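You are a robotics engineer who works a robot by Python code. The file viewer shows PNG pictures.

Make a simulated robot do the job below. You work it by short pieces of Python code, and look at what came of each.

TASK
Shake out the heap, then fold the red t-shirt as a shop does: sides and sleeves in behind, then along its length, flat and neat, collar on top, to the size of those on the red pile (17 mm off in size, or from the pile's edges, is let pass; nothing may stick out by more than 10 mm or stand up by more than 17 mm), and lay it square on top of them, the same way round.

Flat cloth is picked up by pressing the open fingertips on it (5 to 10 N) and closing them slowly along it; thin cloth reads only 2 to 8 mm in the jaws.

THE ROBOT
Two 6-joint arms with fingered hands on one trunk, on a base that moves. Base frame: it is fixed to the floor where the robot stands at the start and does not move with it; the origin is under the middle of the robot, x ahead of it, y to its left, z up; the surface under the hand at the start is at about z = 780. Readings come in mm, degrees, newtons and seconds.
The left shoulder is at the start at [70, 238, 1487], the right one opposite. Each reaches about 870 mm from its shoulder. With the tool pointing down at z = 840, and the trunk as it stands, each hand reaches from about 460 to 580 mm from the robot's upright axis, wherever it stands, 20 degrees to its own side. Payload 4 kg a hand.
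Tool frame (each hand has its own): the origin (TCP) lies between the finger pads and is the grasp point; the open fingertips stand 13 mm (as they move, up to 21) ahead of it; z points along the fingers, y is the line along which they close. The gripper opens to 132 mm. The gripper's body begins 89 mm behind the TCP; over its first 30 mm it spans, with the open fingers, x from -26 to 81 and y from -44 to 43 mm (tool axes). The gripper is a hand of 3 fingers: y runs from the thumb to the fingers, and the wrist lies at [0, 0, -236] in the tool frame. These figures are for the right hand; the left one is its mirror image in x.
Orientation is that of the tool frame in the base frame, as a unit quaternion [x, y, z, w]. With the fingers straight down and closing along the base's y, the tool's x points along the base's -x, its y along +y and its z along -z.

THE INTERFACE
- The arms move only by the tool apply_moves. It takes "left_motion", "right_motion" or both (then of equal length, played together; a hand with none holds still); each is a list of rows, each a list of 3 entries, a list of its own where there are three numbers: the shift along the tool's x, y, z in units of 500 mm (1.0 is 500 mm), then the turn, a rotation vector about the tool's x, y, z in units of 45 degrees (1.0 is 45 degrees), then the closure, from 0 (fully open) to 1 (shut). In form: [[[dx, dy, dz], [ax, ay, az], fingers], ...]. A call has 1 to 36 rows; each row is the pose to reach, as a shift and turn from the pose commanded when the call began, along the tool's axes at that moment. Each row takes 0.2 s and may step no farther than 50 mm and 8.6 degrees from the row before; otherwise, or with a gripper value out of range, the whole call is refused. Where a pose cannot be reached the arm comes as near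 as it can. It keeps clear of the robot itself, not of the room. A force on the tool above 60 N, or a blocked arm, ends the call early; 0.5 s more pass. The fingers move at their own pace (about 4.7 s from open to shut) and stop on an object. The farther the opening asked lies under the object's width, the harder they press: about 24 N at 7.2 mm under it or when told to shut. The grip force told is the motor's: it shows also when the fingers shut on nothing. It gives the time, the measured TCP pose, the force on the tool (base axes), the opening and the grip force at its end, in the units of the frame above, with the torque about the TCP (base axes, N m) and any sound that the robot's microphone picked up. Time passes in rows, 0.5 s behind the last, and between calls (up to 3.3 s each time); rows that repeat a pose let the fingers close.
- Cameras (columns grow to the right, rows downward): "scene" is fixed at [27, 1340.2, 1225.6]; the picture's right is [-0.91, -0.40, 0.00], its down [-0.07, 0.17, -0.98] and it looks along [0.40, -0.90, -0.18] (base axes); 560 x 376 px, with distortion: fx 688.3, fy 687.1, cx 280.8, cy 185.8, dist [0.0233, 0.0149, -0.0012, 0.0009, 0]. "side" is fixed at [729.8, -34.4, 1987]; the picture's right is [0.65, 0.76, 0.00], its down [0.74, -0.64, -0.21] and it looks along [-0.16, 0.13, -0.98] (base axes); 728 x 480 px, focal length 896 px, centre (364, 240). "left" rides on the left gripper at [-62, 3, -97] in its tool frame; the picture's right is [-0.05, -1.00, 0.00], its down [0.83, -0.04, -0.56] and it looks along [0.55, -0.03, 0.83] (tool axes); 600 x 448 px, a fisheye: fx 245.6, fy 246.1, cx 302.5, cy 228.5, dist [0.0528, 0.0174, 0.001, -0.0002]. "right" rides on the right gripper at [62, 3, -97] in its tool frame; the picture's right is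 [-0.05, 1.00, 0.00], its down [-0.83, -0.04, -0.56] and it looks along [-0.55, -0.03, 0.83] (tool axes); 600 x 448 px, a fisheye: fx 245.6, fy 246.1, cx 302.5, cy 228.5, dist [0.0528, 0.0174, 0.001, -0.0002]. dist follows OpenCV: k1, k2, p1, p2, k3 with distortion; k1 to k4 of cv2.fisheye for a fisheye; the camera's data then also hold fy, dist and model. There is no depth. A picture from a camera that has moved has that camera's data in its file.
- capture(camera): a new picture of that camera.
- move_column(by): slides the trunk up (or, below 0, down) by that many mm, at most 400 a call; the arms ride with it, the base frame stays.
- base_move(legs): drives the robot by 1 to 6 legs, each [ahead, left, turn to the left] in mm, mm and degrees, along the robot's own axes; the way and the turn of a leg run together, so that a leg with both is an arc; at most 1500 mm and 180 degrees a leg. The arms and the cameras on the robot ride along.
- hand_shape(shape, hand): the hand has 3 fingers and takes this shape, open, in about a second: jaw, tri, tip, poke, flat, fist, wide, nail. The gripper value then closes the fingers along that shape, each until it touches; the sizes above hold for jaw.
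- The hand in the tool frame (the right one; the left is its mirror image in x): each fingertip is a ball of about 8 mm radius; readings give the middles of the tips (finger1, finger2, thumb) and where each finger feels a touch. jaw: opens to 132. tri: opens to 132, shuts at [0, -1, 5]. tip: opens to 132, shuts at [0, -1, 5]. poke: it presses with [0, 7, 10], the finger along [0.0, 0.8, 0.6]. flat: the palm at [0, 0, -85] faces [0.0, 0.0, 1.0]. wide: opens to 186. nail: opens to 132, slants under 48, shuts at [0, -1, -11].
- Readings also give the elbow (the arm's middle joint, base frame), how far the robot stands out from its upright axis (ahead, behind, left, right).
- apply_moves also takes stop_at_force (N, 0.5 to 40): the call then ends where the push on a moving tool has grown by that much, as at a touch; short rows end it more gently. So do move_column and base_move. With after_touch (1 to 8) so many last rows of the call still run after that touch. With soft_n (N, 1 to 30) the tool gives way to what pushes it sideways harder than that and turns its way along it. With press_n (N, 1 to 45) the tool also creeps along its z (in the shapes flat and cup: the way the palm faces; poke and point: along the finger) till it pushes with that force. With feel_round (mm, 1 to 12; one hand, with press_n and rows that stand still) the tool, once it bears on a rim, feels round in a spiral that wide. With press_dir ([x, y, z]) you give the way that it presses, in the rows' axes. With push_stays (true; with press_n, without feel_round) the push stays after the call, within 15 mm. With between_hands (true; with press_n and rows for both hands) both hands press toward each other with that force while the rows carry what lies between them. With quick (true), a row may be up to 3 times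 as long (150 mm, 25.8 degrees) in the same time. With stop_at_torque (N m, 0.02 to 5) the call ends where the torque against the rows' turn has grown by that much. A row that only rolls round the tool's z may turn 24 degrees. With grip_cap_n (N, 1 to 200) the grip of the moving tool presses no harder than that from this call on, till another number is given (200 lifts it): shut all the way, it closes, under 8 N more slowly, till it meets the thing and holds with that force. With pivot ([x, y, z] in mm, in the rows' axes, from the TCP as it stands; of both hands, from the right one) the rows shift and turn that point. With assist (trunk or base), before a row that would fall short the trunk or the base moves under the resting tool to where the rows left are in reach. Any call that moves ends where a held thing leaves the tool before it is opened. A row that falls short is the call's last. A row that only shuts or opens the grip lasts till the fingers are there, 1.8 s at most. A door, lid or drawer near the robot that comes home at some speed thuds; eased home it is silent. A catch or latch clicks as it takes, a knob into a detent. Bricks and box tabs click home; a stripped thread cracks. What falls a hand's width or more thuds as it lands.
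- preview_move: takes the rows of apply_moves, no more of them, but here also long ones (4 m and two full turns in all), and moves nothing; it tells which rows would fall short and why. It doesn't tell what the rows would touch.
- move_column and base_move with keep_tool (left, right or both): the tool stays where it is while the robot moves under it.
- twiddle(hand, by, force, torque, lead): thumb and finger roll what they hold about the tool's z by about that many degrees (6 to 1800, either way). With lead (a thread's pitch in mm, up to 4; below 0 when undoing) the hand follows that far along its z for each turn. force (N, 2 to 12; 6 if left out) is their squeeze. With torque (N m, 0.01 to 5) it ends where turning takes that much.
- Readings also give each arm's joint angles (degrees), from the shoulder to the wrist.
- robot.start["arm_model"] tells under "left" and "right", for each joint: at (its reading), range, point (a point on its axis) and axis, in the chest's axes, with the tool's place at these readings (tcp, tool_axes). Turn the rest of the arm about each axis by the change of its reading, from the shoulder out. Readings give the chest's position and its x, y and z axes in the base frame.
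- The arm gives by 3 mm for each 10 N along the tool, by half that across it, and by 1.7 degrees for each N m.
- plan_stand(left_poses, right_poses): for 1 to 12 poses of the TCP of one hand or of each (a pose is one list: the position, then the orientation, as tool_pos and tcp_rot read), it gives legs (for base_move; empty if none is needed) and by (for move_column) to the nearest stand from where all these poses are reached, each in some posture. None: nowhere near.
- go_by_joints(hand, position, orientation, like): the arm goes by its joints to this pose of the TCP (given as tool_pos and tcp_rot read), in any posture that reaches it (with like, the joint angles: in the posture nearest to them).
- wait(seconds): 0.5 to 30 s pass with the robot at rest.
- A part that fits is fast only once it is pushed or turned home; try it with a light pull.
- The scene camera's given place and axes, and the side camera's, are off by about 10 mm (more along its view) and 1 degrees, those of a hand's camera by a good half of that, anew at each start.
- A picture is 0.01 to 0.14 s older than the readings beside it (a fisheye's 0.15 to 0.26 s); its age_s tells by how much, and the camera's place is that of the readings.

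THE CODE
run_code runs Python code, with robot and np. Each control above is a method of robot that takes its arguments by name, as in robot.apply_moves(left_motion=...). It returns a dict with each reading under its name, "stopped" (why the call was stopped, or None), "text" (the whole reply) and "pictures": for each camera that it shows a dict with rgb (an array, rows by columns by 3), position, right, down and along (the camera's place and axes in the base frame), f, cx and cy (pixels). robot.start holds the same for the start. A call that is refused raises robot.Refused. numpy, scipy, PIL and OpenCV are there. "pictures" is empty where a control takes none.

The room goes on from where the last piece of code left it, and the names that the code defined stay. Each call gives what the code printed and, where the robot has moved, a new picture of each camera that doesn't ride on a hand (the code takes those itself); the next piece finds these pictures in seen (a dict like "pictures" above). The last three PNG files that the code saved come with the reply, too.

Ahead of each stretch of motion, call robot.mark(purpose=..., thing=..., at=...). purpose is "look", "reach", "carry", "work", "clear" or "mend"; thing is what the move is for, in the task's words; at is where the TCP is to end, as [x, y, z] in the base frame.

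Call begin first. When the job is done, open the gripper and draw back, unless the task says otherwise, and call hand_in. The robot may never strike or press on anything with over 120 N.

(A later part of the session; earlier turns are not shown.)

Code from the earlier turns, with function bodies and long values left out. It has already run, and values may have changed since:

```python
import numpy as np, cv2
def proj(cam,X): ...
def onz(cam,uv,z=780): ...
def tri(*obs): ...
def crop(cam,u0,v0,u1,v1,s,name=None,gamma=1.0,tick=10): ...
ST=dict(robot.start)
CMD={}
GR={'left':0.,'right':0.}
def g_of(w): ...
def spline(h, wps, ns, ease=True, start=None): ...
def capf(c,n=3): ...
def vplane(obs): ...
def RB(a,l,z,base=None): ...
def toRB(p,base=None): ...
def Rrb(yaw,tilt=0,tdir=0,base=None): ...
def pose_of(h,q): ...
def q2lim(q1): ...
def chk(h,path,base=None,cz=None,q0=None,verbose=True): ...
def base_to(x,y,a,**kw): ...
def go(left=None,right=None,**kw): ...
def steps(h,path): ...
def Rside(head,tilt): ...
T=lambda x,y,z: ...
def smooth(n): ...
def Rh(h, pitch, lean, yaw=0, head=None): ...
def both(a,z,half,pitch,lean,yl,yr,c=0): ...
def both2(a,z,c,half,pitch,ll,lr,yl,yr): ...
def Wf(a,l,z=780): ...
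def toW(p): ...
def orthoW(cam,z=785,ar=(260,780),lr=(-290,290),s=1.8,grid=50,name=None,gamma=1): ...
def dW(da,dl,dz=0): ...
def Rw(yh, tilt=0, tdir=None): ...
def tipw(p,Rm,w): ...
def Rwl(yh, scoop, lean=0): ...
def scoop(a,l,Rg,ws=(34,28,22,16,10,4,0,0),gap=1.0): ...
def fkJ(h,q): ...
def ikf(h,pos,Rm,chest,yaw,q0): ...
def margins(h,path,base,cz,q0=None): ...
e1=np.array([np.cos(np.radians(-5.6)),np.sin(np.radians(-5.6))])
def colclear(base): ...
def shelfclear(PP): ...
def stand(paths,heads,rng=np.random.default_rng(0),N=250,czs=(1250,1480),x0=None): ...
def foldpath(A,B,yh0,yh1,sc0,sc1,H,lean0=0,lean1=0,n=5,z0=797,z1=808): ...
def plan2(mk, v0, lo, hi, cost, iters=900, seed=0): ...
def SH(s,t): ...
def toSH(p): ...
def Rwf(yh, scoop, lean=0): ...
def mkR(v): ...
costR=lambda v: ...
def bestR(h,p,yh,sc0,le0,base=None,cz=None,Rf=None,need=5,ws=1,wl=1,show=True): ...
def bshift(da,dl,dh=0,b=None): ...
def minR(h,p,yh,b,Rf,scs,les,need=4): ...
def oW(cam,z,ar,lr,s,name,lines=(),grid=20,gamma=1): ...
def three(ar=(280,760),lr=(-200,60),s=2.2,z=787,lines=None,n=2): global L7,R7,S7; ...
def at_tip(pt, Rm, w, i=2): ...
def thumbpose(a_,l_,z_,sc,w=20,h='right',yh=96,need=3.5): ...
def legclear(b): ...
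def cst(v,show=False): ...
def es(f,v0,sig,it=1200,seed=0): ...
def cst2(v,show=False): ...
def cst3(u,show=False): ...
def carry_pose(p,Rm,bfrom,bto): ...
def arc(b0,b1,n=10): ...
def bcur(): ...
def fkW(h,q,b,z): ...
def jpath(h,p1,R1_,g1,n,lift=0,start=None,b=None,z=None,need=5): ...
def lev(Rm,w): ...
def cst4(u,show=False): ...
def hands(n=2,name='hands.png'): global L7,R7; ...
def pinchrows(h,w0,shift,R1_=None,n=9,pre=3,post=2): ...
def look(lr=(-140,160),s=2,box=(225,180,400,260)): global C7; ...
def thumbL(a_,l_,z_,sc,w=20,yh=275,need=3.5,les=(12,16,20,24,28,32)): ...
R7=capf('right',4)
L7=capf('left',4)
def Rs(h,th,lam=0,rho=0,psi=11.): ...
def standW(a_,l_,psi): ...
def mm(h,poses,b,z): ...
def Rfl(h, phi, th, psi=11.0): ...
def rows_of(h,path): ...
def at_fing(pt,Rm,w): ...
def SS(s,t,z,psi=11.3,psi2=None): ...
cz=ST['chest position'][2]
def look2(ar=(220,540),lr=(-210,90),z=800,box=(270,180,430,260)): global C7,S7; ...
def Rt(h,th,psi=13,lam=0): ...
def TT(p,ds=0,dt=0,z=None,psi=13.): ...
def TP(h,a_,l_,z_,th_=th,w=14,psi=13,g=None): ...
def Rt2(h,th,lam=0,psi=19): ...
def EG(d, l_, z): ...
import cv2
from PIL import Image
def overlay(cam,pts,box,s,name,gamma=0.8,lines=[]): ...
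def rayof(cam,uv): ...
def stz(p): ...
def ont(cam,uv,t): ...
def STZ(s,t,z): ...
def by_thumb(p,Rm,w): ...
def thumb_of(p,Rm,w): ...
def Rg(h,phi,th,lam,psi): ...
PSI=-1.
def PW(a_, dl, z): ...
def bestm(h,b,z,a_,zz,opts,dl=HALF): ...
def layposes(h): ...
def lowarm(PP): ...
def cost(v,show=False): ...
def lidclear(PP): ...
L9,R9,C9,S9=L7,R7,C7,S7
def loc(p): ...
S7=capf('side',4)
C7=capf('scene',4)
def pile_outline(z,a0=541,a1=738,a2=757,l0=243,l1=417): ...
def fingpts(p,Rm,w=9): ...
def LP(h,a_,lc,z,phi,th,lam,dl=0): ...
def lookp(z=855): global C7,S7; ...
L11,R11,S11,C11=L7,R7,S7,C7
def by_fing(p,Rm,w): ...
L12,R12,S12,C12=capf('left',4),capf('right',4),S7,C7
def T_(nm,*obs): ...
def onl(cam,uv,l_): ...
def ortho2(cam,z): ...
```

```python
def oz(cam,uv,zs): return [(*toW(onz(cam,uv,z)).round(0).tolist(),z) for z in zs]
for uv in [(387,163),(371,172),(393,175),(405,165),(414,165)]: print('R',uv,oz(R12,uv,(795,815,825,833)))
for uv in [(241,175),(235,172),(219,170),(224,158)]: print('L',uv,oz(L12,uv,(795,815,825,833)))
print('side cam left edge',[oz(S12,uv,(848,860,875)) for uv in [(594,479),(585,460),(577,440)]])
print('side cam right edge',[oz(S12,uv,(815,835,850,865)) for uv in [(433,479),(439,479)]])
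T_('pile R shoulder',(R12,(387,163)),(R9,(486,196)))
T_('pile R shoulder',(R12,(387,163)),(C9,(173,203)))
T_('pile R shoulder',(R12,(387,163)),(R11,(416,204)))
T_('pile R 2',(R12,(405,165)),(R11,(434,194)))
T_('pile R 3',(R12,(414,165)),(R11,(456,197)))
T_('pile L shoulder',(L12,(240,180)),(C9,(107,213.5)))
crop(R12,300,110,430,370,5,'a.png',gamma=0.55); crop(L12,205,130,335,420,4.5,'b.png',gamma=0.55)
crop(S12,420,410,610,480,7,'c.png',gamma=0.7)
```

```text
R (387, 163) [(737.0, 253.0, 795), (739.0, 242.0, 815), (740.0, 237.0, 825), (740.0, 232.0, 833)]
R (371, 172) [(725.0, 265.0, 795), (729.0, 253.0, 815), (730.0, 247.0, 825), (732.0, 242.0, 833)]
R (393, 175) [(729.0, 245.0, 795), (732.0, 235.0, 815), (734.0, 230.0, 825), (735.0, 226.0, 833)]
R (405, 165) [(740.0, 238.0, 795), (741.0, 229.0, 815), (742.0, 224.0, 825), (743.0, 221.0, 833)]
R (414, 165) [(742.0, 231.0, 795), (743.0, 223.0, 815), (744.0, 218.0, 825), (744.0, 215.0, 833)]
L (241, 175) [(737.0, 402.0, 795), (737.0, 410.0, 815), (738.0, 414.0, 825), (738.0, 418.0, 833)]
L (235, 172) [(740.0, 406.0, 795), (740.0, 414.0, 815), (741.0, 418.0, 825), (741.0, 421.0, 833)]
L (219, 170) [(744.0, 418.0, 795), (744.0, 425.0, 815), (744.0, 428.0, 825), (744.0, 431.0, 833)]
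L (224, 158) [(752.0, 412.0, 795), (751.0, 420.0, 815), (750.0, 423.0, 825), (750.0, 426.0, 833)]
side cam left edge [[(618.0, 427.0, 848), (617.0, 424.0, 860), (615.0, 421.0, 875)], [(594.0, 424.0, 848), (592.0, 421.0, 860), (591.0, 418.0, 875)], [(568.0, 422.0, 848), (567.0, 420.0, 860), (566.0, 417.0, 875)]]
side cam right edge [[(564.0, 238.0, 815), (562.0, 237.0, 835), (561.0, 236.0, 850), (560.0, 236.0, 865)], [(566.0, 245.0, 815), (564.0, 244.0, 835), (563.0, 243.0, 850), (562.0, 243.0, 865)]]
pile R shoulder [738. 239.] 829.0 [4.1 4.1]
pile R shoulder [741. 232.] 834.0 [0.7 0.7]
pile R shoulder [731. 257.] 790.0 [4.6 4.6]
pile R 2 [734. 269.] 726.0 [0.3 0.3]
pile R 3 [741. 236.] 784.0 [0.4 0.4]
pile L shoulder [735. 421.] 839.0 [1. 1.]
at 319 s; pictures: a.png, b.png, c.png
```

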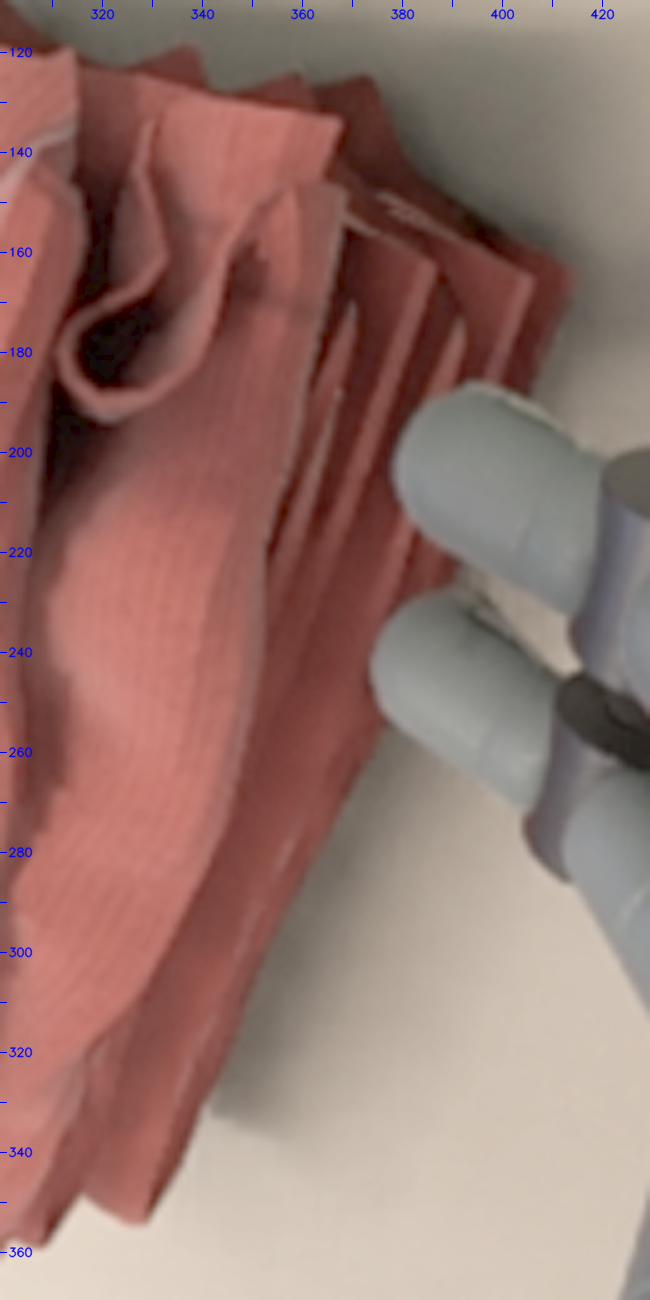

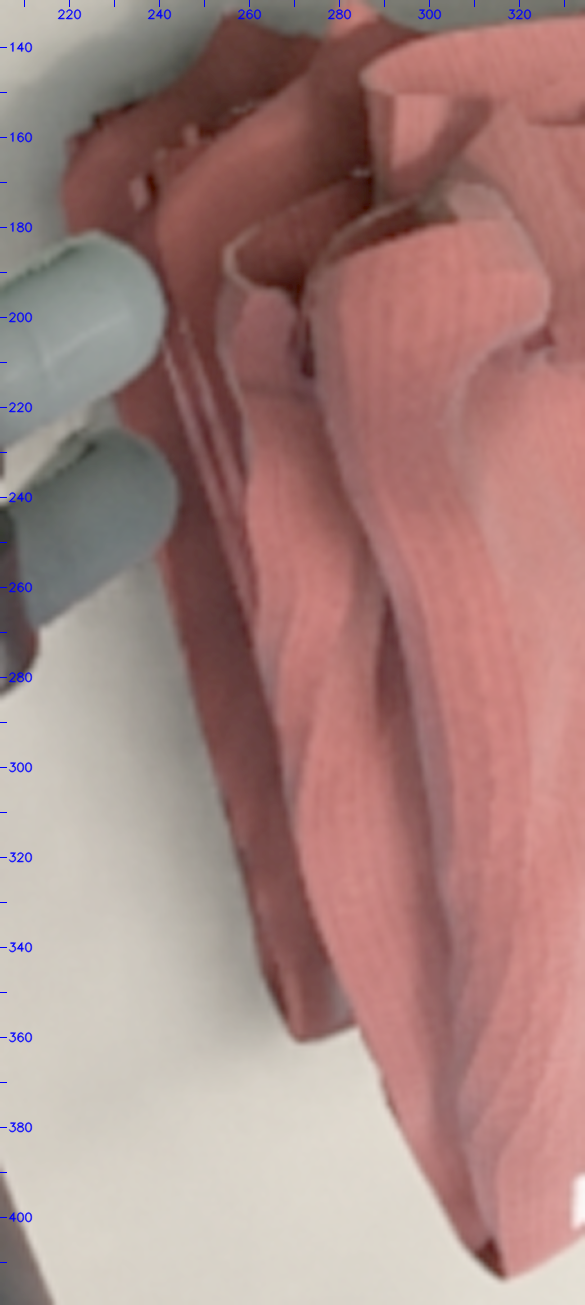

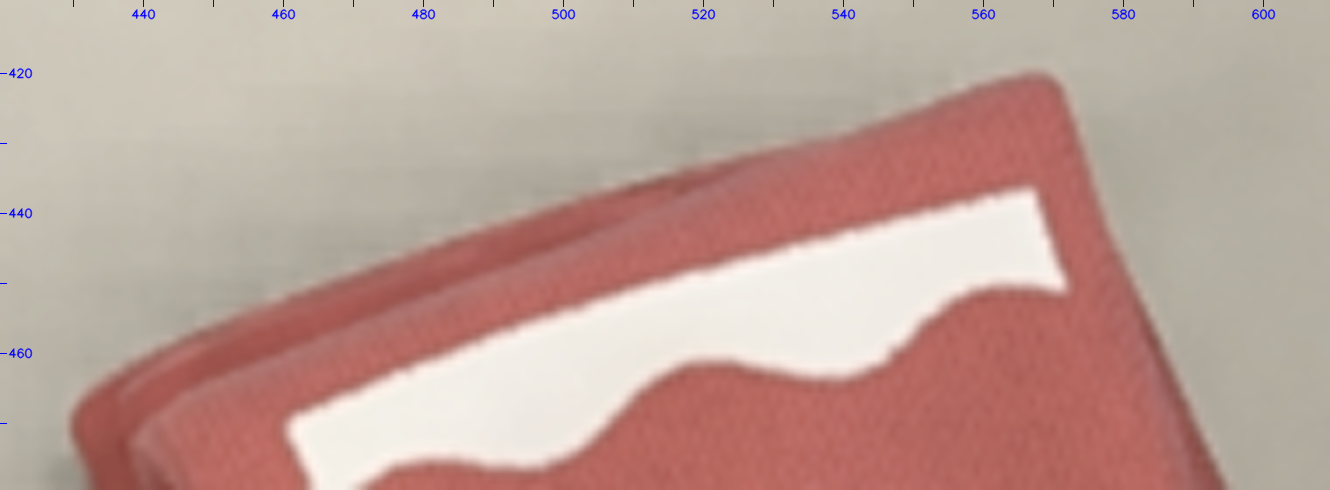

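```python
for h in('left','right'):
    w=132*(1-GR[h]); print(h,[( *toW(p).round(0).tolist(),round(p[2])) for p in tipw(*CMD[h],w)], ST[h+'_fingertips'])
# reach check for pressing with the finger backs along each ridge
for h,l_ in(('left',385),('right',285)):
  for th,phi,lam in((50,0,10),(45,0,15),(50,0,0),(60,0,0),(40,0,15)):
    out=[]
    for a_ in (575,615,655,700,735):
        Rm=Rg(h,phi,th,lam,PSI); m,PP,Q=mm(h,[(by_fing(Wf(a_,l_,856),Rm,10),Rm)],bcur(),cz); out.append((round(m[0]),round(lidclear(PP)),round(lowarm(PP))))
    print(h,th,phi,lam,out)
```

```text
left [(731.0, 442.0, 862), (708.0, 442.0, 854), (702.0, 378.0, 907)] [[-12.2, 40.0, 4.6], [12.5, 39.7, 4.5], [0.0, -41.6, 4.1]]
right [(706.0, 207.0, 853), (729.0, 208.0, 860), (698.0, 261.0, 917)] [[12.0, 40.0, 6.3], [-12.3, 39.8, 5.1], [0.4, -42.0, 3.7]]
left 50 0 10 [(12, 88, 129), (15, 61, 145), (19, 43, 170), (-11, 43, 178), (-56, 55, 190)]
left 45 0 15 [(15, 116, 124), (17, 89, 138), (21, 68, 156), (19, 59, 187), (-28, 64, 191)]
left 50 0 0 [(5, 58, 147), (9, 41, 172), (-13, 40, 179), (-62, 54, 195), (-89, 62, 204)]
left 60 0 0 [(6, 37, 143), (10, 17, 145), (-46, 22, 157), (-81, 33, 171), (-107, 43, 182)]
left 40 0 15 [(14, 129, 122), (16, 103, 141), (20, 84, 158), (24, 75, 188), (-11, 78, 200)]
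right 50 0 10 [(-34, 455, 110), (-18, 449, 108), (-6, 446, 114), (10, 446, 124), (21, 450, 135)]
right 45 0 15 [(-56, 445, 127), (-36, 438, 116), (-21, 433, 117), (-3, 432, 127), (9, 434, 136)]
right 50 0 0 [(-16, 453, 107), (-4, 449, 113), (10, 449, 123), (24, 452, 138), (35, 457, 155)]
right 60 0 0 [(0, 472, 94), (9, 469, 98), (20, 468, 107), (32, 471, 122), (33, 476, 140)]
right 40 0 15 [(-68, 434, 138), (-46, 427, 125), (-29, 422, 124), (-9, 421, 133), (4, 423, 145)]
at 319 s; pictures: none, as the robot has not moved
```

```python
def by_knuck(p,Rm,w=12): return np.array(p)-Rm@np.array([0,27+(w-9)/2*.9,-15.])
RR=Rg('right',5,62,-12,PSI); RL=Rg('left',19,38,2,PSI)
wR=14
k0=CMD['right'][0]+CMD['right'][1]@np.array([0,52,-18.]); print(toW(k0),k0[2])
pr=spline('right',[(CMD['right'][0]+Wf(-8,-2,0)-Wf(0,0,0)+[0,0,28],Rg('right',16,52,-5,PSI),g_of(52)),
                   (by_knuck(Wf(650,235,903),Rg('right',9,58,-9,PSI),34),Rg('right',9,58,-9,PSI),g_of(32)),
                   (by_knuck(Wf(603,265,897),RR,wR),RR,g_of(wR))],[3,4,5])
pl=spline('left',[(by_thumb(Wf(720,390,896),RL,66),RL,g_of(66))],[12])
m,PP,Q=margins('right',pr,bcur(),cz); print(m.round(0),round(lowarm(PP)))
print([(*toW(fingpts(p,Rm,132*(1-g))[0]).round(0).tolist(),round(fingpts(p,Rm,132*(1-g))[:,2].min()-9)) for p,Rm,g in pr])
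test=[(by_thumb(Wf(720,390,896),RL,66),RL),(by_thumb(Wf(722,390,860),RL,66),RL),(by_thumb(Wf(741,394,860),RL,66),RL),(by_thumb(Wf(744,394,895),RL,66),RL)]
m,PP,Q=mm('left',test,bcur(),cz); print(m.round(0),round(lidclear(PP)),[round((p+Rm@np.array([-85,3,-97]))[:2]@e1) for p,Rm in test])
print([(*toW(q).round(0).tolist(),round(q[2])) for q in fingpts(*test[1],66)])
print(mm('right',[(by_knuck(Wf(603,265,852),RR,wR),RR)],bcur(),cz)[0],[(*toW(q).round(0).tolist(),round(q[2])) for q in fingpts(by_knuck(Wf(603,265,857),RR,wR),RR,wR)])
```

```text
[716.63954886 183.52463488] 862.9255958305317
[33. 31. 29. 28. 26. 25. 23. 21. 17. 14. 13. 12.] 116
[(704.0, 211.0, 852), (702.0, 212.0, 863), (697.0, 213.0, 876), (689.0, 216.0, 883), (671.0, 230.0, 888), (650.0, 247.0, 892), (633.0, 260.0, 894), (619.0, 269.0, 894), (607.0, 276.0, 893), (596.0, 283.0, 891), (589.0, 286.0, 888), (587.0, 288.0, 888)]
[ -3.  -8. -22. -14.] 33 [1106, 1108, 1127, 1130]
[(750.0, 452.0, 818), (750.0, 465.0, 819), (748.0, 476.0, 823), (744.0, 487.0, 833), (740.0, 498.0, 845), (728.0, 452.0, 809), (727.0, 465.0, 811), (726.0, 476.0, 814), (722.0, 487.0, 825), (717.0, 497.0, 836)]
[12.97038112] [(587.0, 288.0, 864), (589.0, 276.0, 860), (591.0, 263.0, 857), (594.0, 246.0, 860), (597.0, 230.0, 863), (611.0, 292.0, 863), (613.0, 280.0, 860), (615.0, 267.0, 857), (618.0, 250.0, 860), (620.0, 234.0, 863)]
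at 319 s; pictures: none, as the robot has not moved
```

```python
RL=Rg('left',22,28,10,PSI); wL=56
test=[(by_thumb(Wf(720,390,896),RL,wL),RL),(by_thumb(Wf(722,390,860),RL,wL),RL),(by_thumb(Wf(741,394,860),RL,wL),RL),(by_thumb(Wf(744,394,895),RL,wL),RL)]
m,PP,Q=mm('left',test,bcur(),cz); print(m.round(0),round(lidclear(PP)),[round((p+Rm@np.array([-85,3,-97]))[:2]@e1) for p,Rm in test])
print([(*toW(q).round(0).tolist(),round(q[2])) for q in fingpts(*test[1],wL)])
pl=spline('left',[(test[0][0],RL,g_of(wL))],[12])
print([(*toW(fingpts(p,Rm,132*(1-g))[5]).round(0).tolist(),round(thumb_of(p,Rm,132*(1-g))[2])) for p,Rm,g in pl])
assert m.min()>4 and lidclear(PP)>30
robot.mark(purpose='reach',thing='side fold and shoulder of the folded red t-shirt',at=[float(v) for v in pr[-1][0]])
r=go(left=pl,right=pr)
lookp(); L13,R13,C13=L7,R7,C7
```

```text
[35. 32. 23. 28.] 62 [1076, 1078, 1097, 1100]
[(746.0, 452.0, 836), (743.0, 464.0, 838), (740.0, 474.0, 843), (732.0, 484.0, 854), (725.0, 493.0, 865), (725.0, 450.0, 823), (723.0, 462.0, 826), (719.0, 473.0, 831), (712.0, 483.0, 841), (705.0, 491.0, 853)]
[(708.0, 440.0, 906), (709.0, 441.0, 906), (711.0, 442.0, 904), (712.0, 443.0, 903), (714.0, 444.0, 902), (715.0, 445.0, 901), (717.0, 446.0, 900), (719.0, 447.0, 899), (720.0, 448.0, 898), (722.0, 449.0, 897), (723.0, 450.0, 896), (723.0, 450.0, 896)]
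t 321.5 stopped: None base [346.3, 76.8, -6.8] chest [352.5, 76.4, 1248.8]
  left [1047.4, 90.0, 882.6] F [-2.0, 0.4, 0.0] w 55.2 gf 0.1 q [40, 0, 0, 63, 37, -81, 70]
  right [878.3, 20.1, 916.0] F [-1.4, 0.0, 0.2] w 14.9 gf 0.1 q [18, -7, 0, 91, 54, -93, 111]
at 322 s; pictures: scene, side, hands.png, o.png, c.png
```

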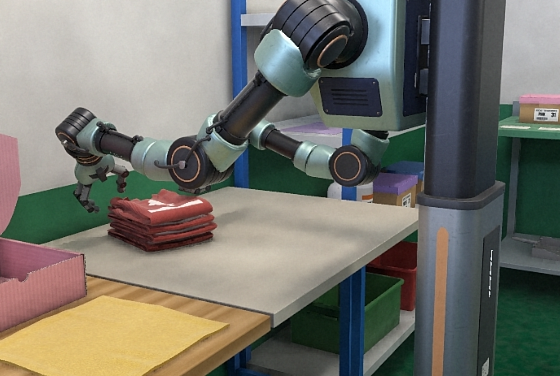

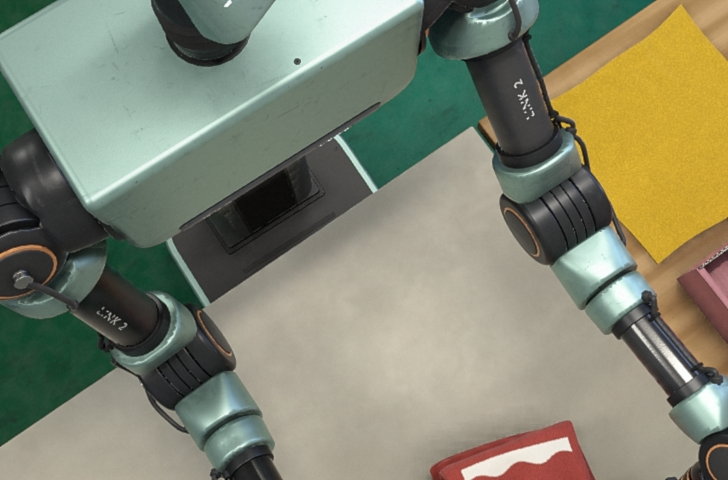

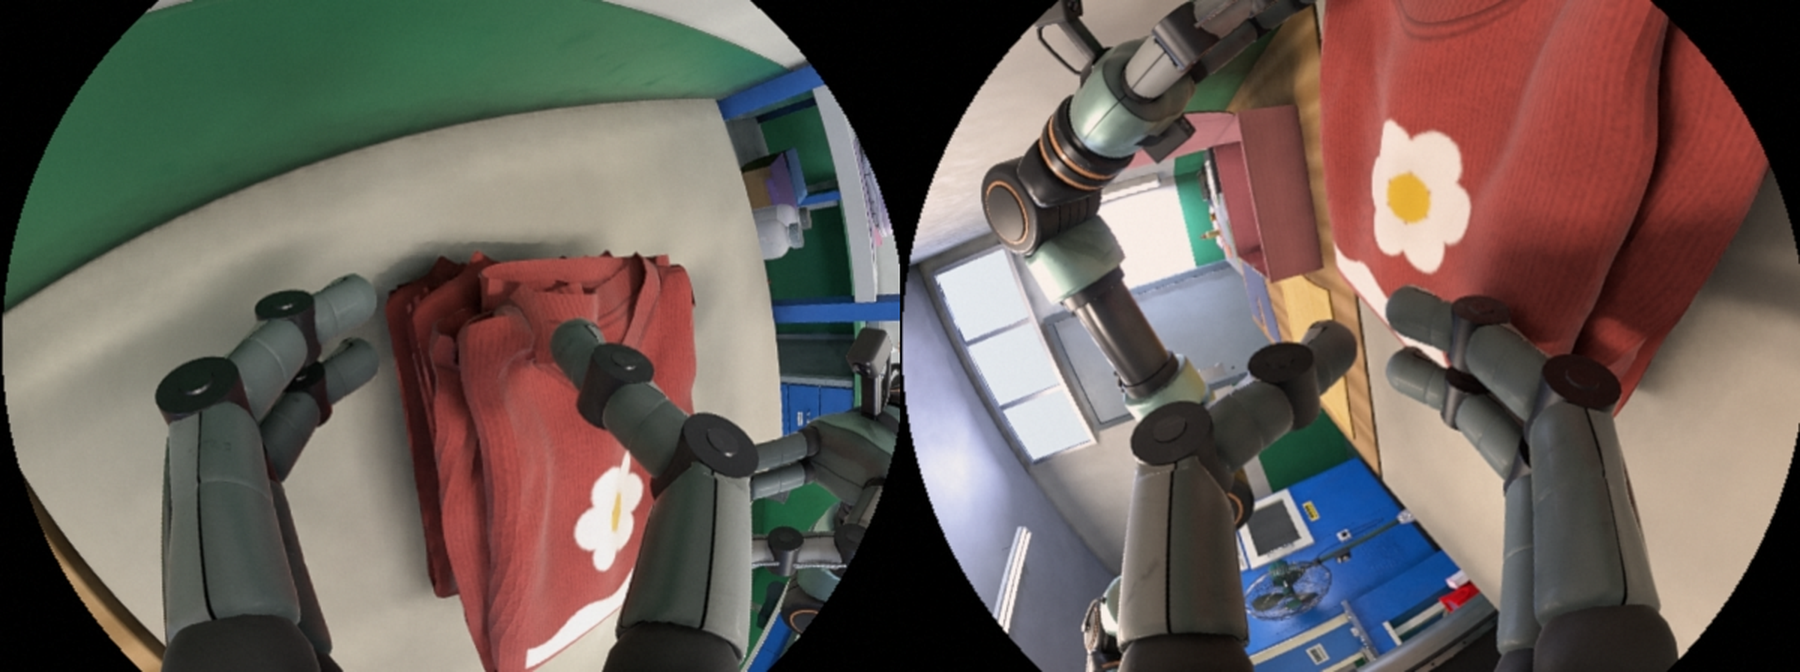

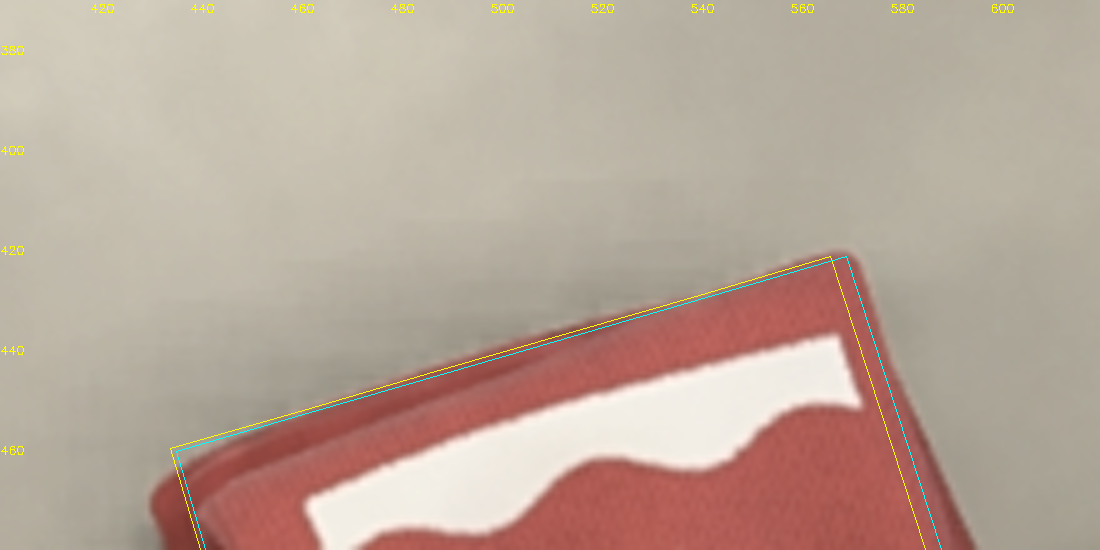

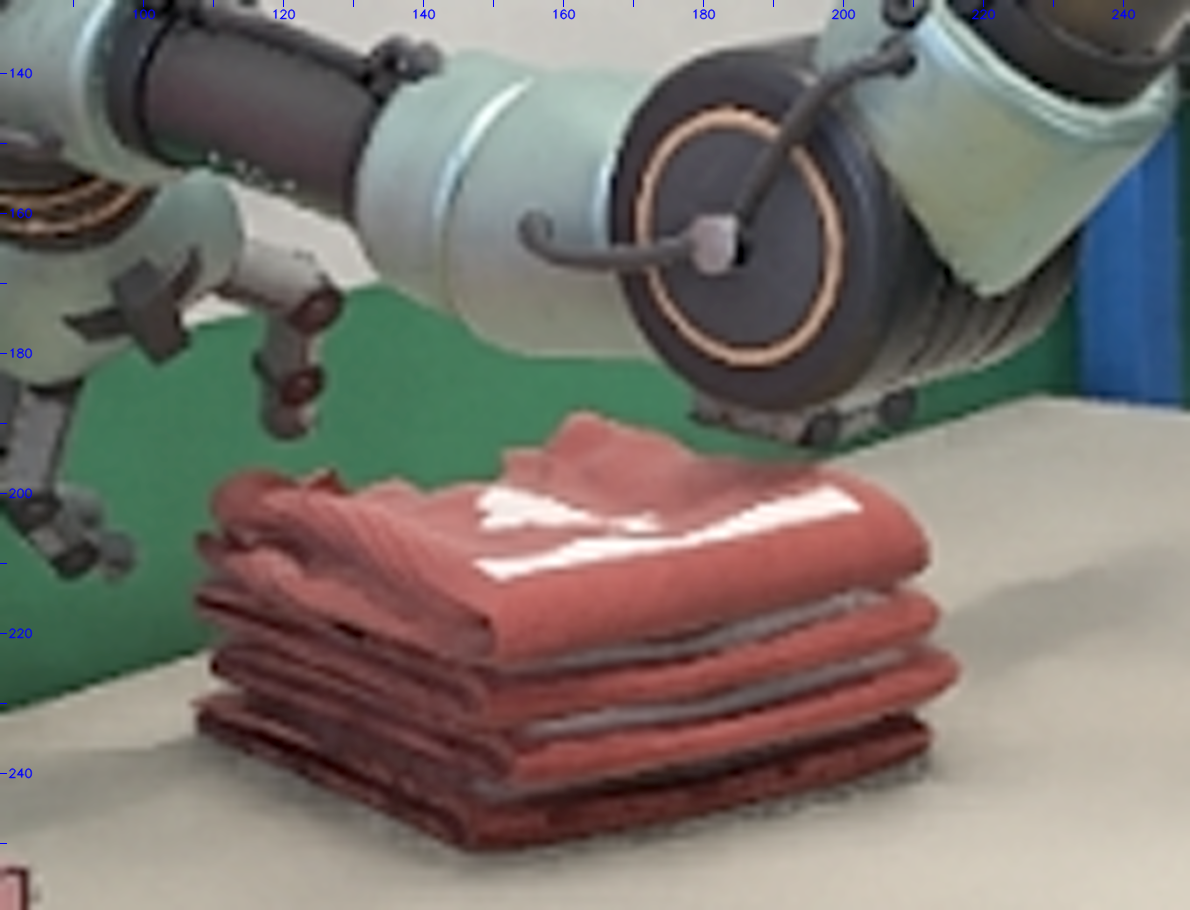

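```python
L13=capf('left',4)
overlay(L13,[(Wf(722,390,872),(0,255,255),8),(Wf(741,394,858),(0,255,0),8)],(270,150,420,300),7,'a.png',gamma=0.7)
```

```text
at 322 s; pictures: a.png
```

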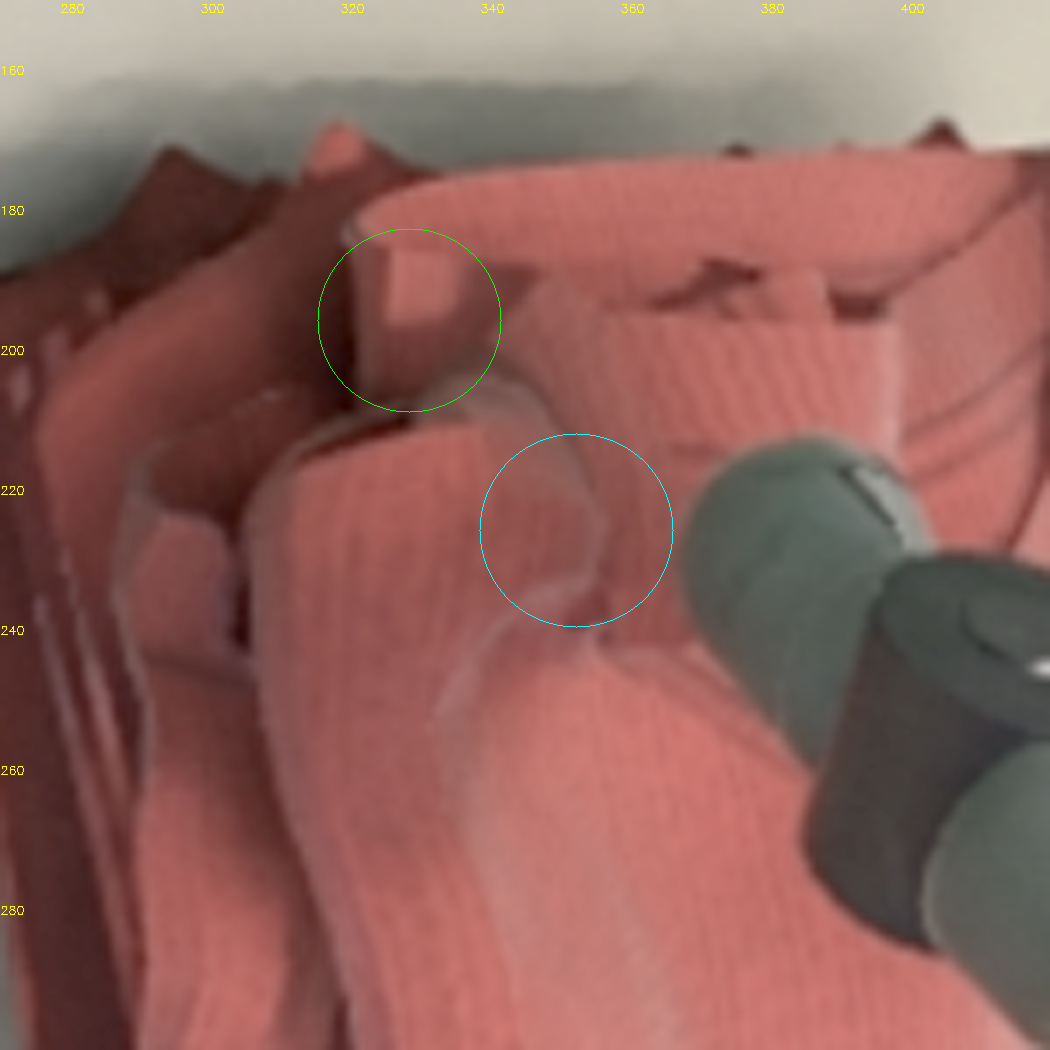

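```python
robot.mark(purpose='work',thing='folded red t-shirt: press the side fold, smooth the shoulder',at=[float(v) for v in by_knuck(Wf(603,265,857),RR,wR)])
pr=[(by_knuck(Wf(603,265,z),RR,wR),RR,g_of(wR)) for z in np.linspace(897,849,13)[1:]]
pl=[(by_thumb(Wf(a_,l_,z),RL,wL),RL,g_of(wL)) for a_,l_,z in [(721,390,892),(721,390,887),(722,390,882),(722,390,877),(723,391,872),(724,392,867),(725,393,863),(726,393,860)]]
r=go(left=pl,right=pr,stop_at_force=6)
print('knuckle z',(CMD['right'][0]+CMD['right'][1]@np.array([0,29,-15.]))[2],'thumb',toW(thumb_of(*CMD['left'],wL)),thumb_of(*CMD['left'],wL)[2])
lookp()
```

```text
t 324.3 stopped: stopped in row 11 (right hand): the force on the tool changed by as much as was asked; the commanded pose now lies on the row's line, as far along as the tool got base [346.3, 76.8, -6.8] chest [351.5, 76.6, 1248.8]
  left [1054.1, 90.7, 847.3] F [-2.2, 0.4, 0.8] w 55.9 gf 0.1 q [41, 0, 0, 54, 38, -75, 66]
  right [878.2, 19.6, 881.7] F [-2.2, 0.7, 4.9] w 15.1 gf 0.1 q [17, -6, 0, 86, 54, -90, 106]
knuckle z 863.4687118541606 thumb [726.31051791 392.96046358] 860.8053126692879
at 324 s; pictures: scene, side, hands.png, o.png, c.png
```

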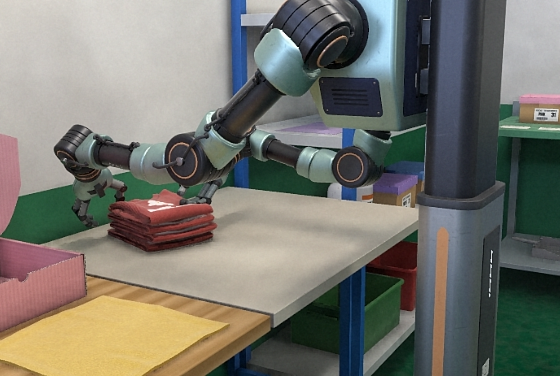

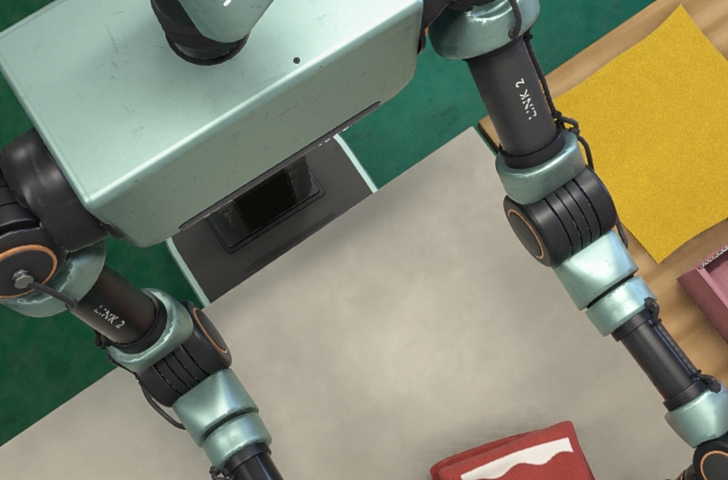

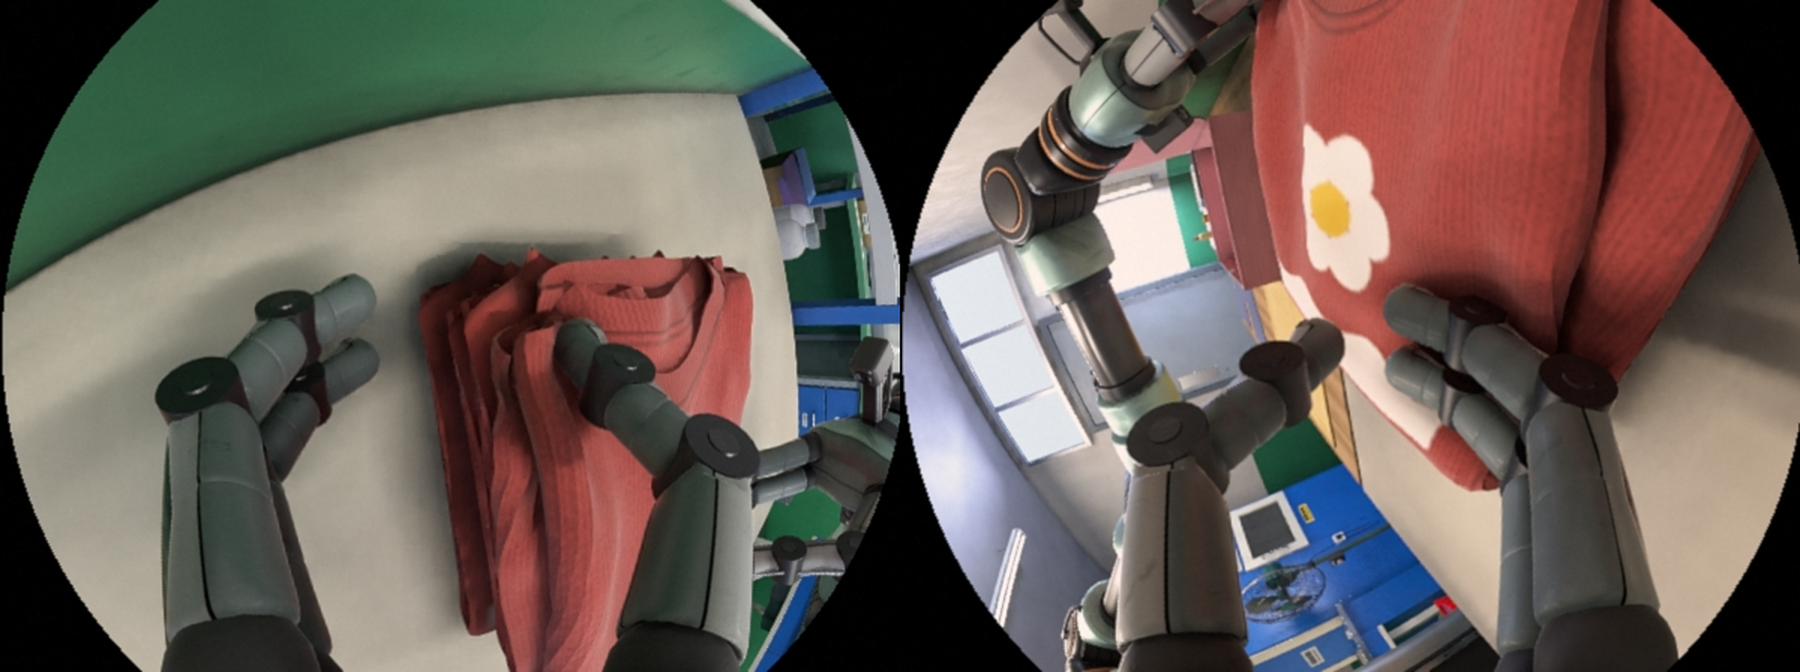

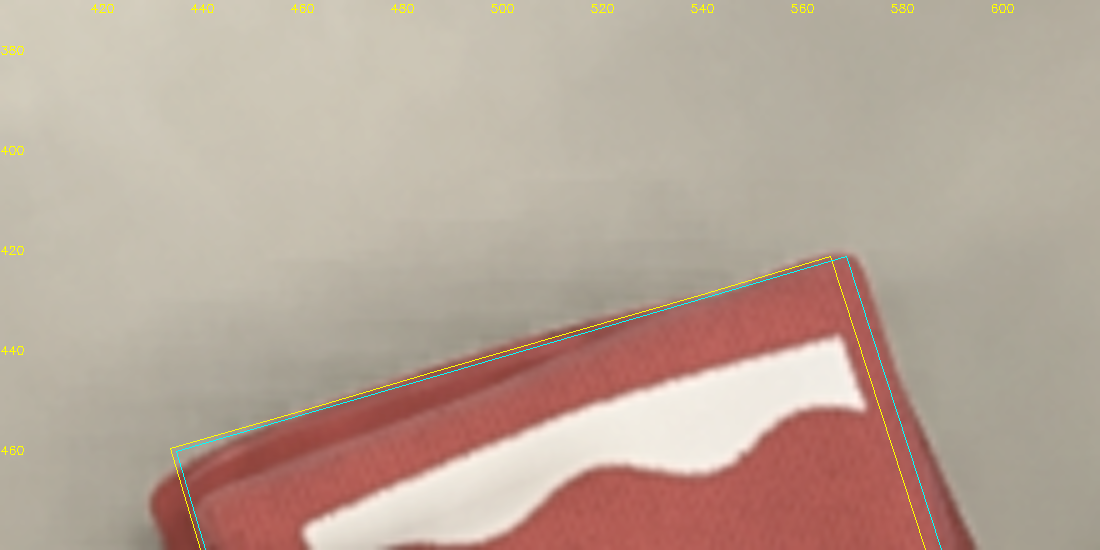

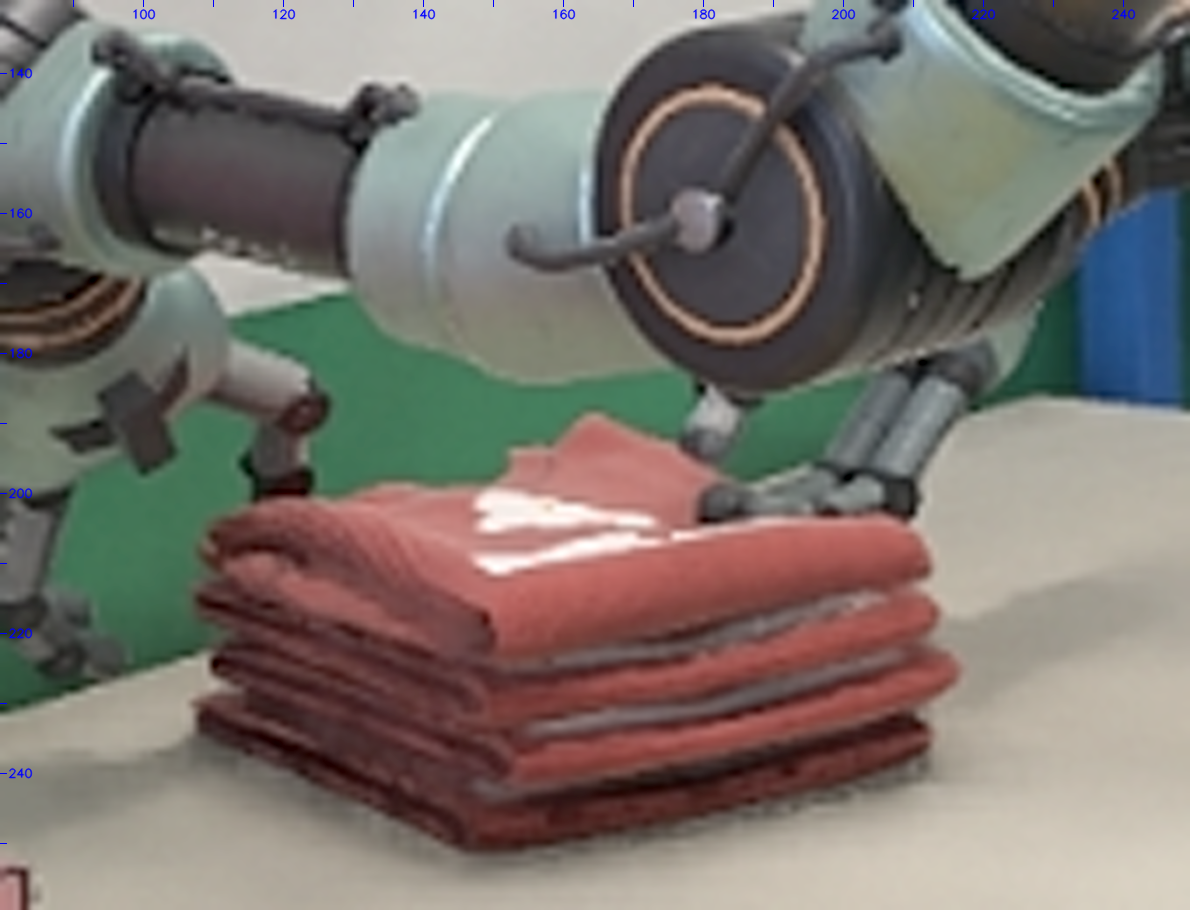

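```python
pl=[(by_thumb(Wf(a_,l_,z),RL,wL),RL,g_of(wL)) for a_,l_,z in [(728,394,860),(731,395.5,860),(735,397.5,860),(739,399.5,860),(742,401,860.5),(743,401.5,864),(743,402,873),(741,403,885),(736,404,896),(732,404,901)]]
print(margins('left',pl,bcur(),cz)[0].round(0))
r=go(left=pl)
lookp(); L14=capf('left',4)
overlay(L14,[],(250,130,500,400),4,'a.png',gamma=0.7)
```

```text
[28. 27. 24. 22. 20. 20. 22. 26. 30. 32.]
t 326.8 stopped: None base [346.3, 76.8, -6.8] chest [351.7, 76.6, 1248.8]
  left [1063.7, 98.8, 887.8] F [-2.0, 0.2, 0.1] w 55.2 gf 0.1 q [44, 1, 0, 57, 38, -80, 69]
  right [878.4, 19.9, 882.1] F [-2.4, 0.7, 6.0] w 14.6 gf 0.0 q [17, -6, 0, 87, 54, -90, 106]
at 327 s; pictures: scene, side, o.png, c.png, a.png
```

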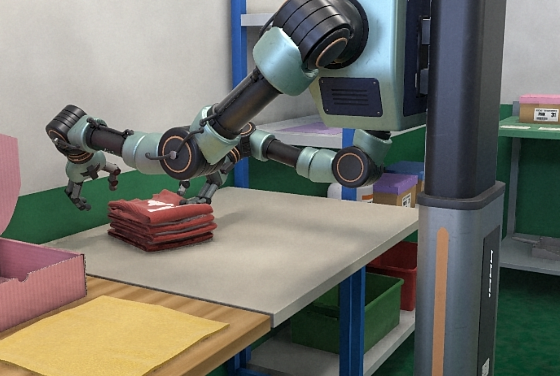

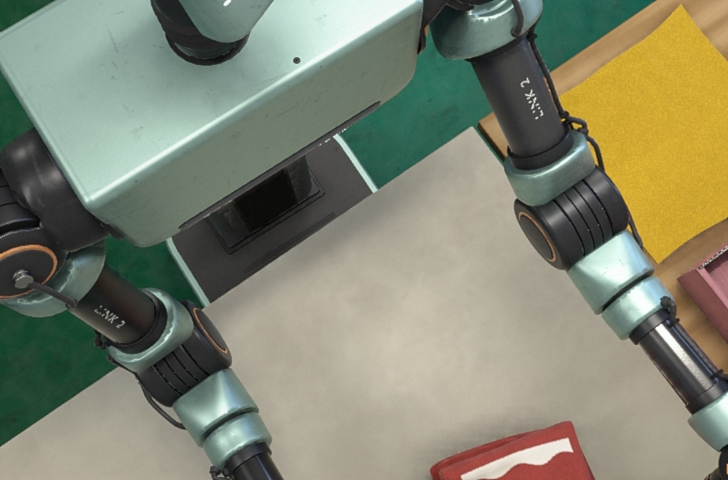

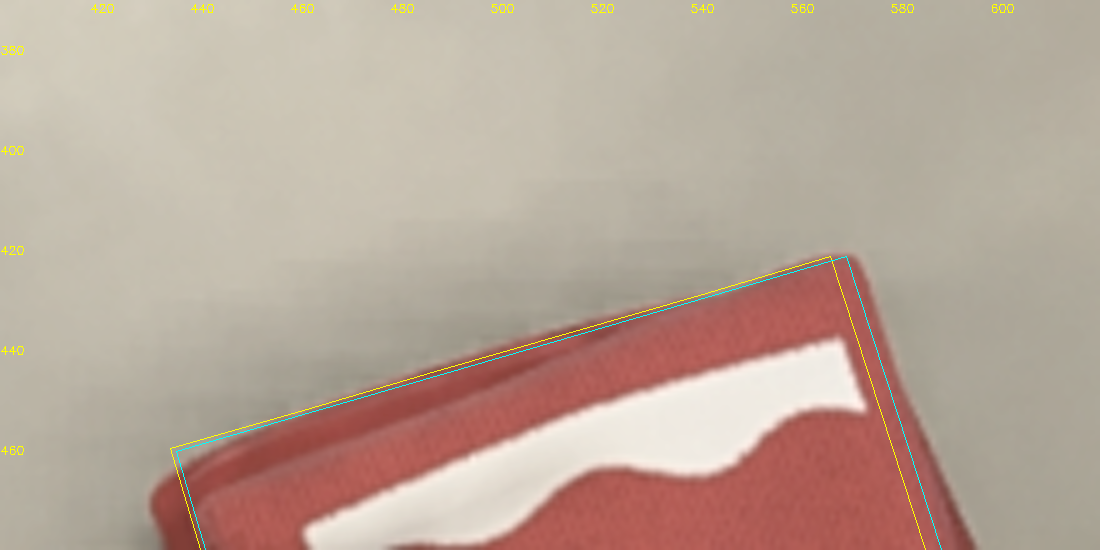

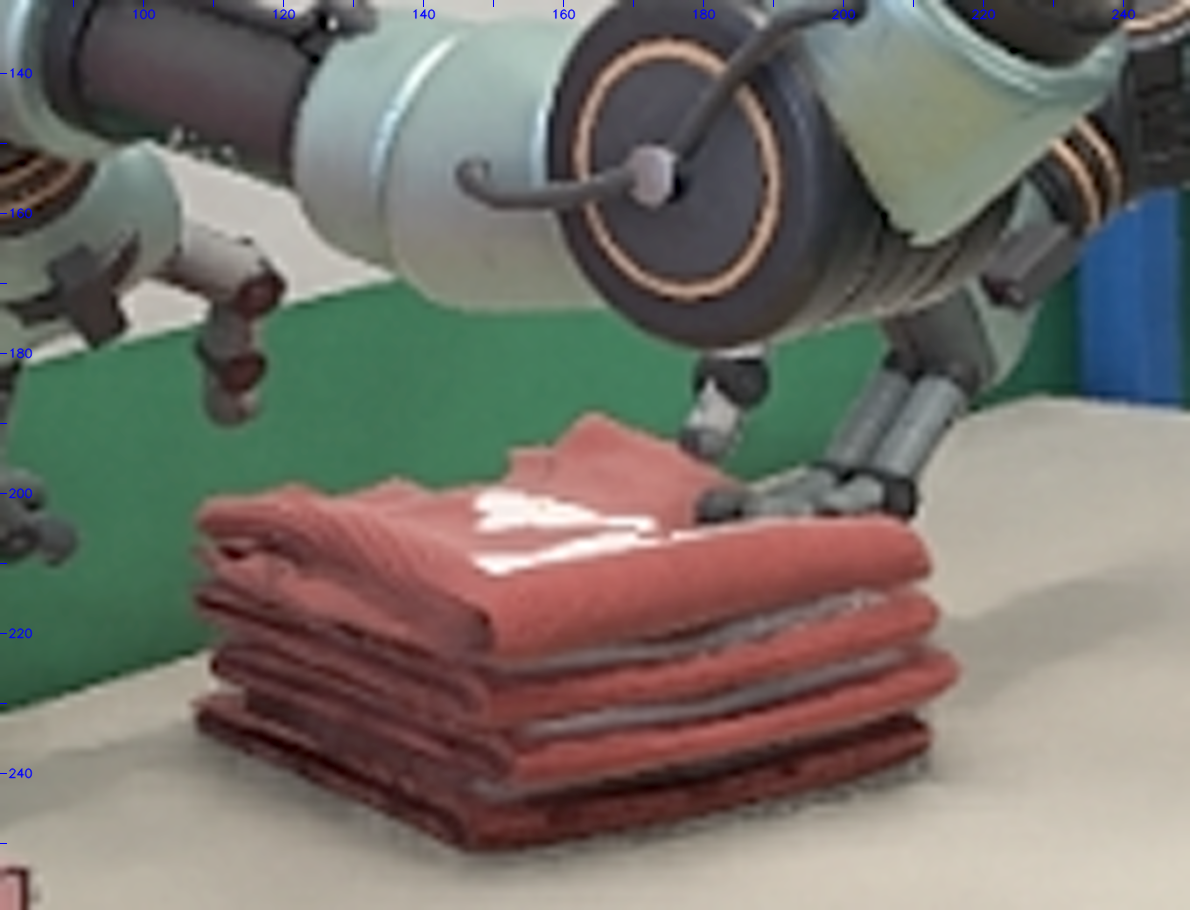

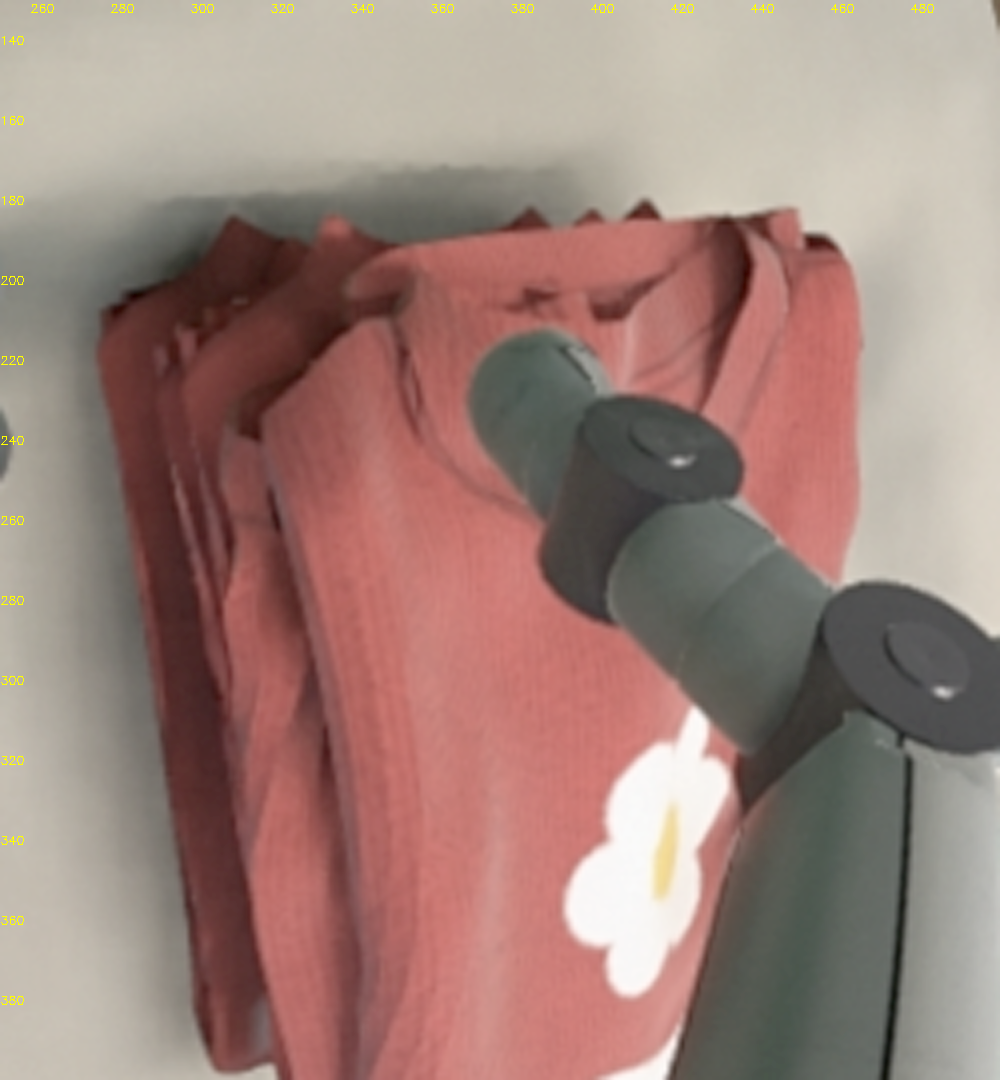

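```python
RR2=Rg('right',2,60,-5,PSI)
pr=spline('right',[(by_knuck(Wf(606,264,885),RR,wR),RR,g_of(wR)),(by_knuck(Wf(635,262,903),RR,wR),RR,g_of(wR)),(by_knuck(Wf(690,262,903),RR2,wR),RR2,g_of(wR))],[3,3,4])
print(margins('right',pr,bcur(),cz)[0].round(0))
robot.mark(purpose='reach',thing='right side fold of the folded red t-shirt',at=[float(v) for v in pr[-1][0]])
r=go(right=pr)
lookp(); L15,R15,C15=L7,R7,C7
def sbs(cams,box,s,name,gamma=.8,vert=False):
    ims=[]
    for c in cams: overlay(c,[],box,s,name,gamma=gamma); ims.append(np.array(Image.open(name)))
    Image.fromarray((np.vstack if vert else np.hstack)(ims)).save(name)
sbs([C12,C15],(100,180,225,235),10,'c.png',vert=True)
```

```text
[13. 13. 14. 15. 20. 24. 25. 27. 29. 29.]
t 329.1 stopped: None base [346.3, 76.8, -6.8] chest [353.0, 76.3, 1248.8]
  left [1064.3, 98.5, 887.3] F [-2.1, 0.2, -0.1] w 55.2 gf 0.2 q [44, 1, 0, 57, 38, -80, 69]
  right [959.3, -18.1, 918.8] F [-1.4, 0.3, 0.1] w 14.9 gf 0.0 q [30, -2, 0, 75, 56, -86, 110]
at 329 s; pictures: scene, side, hands.png, o.png, c.png
```

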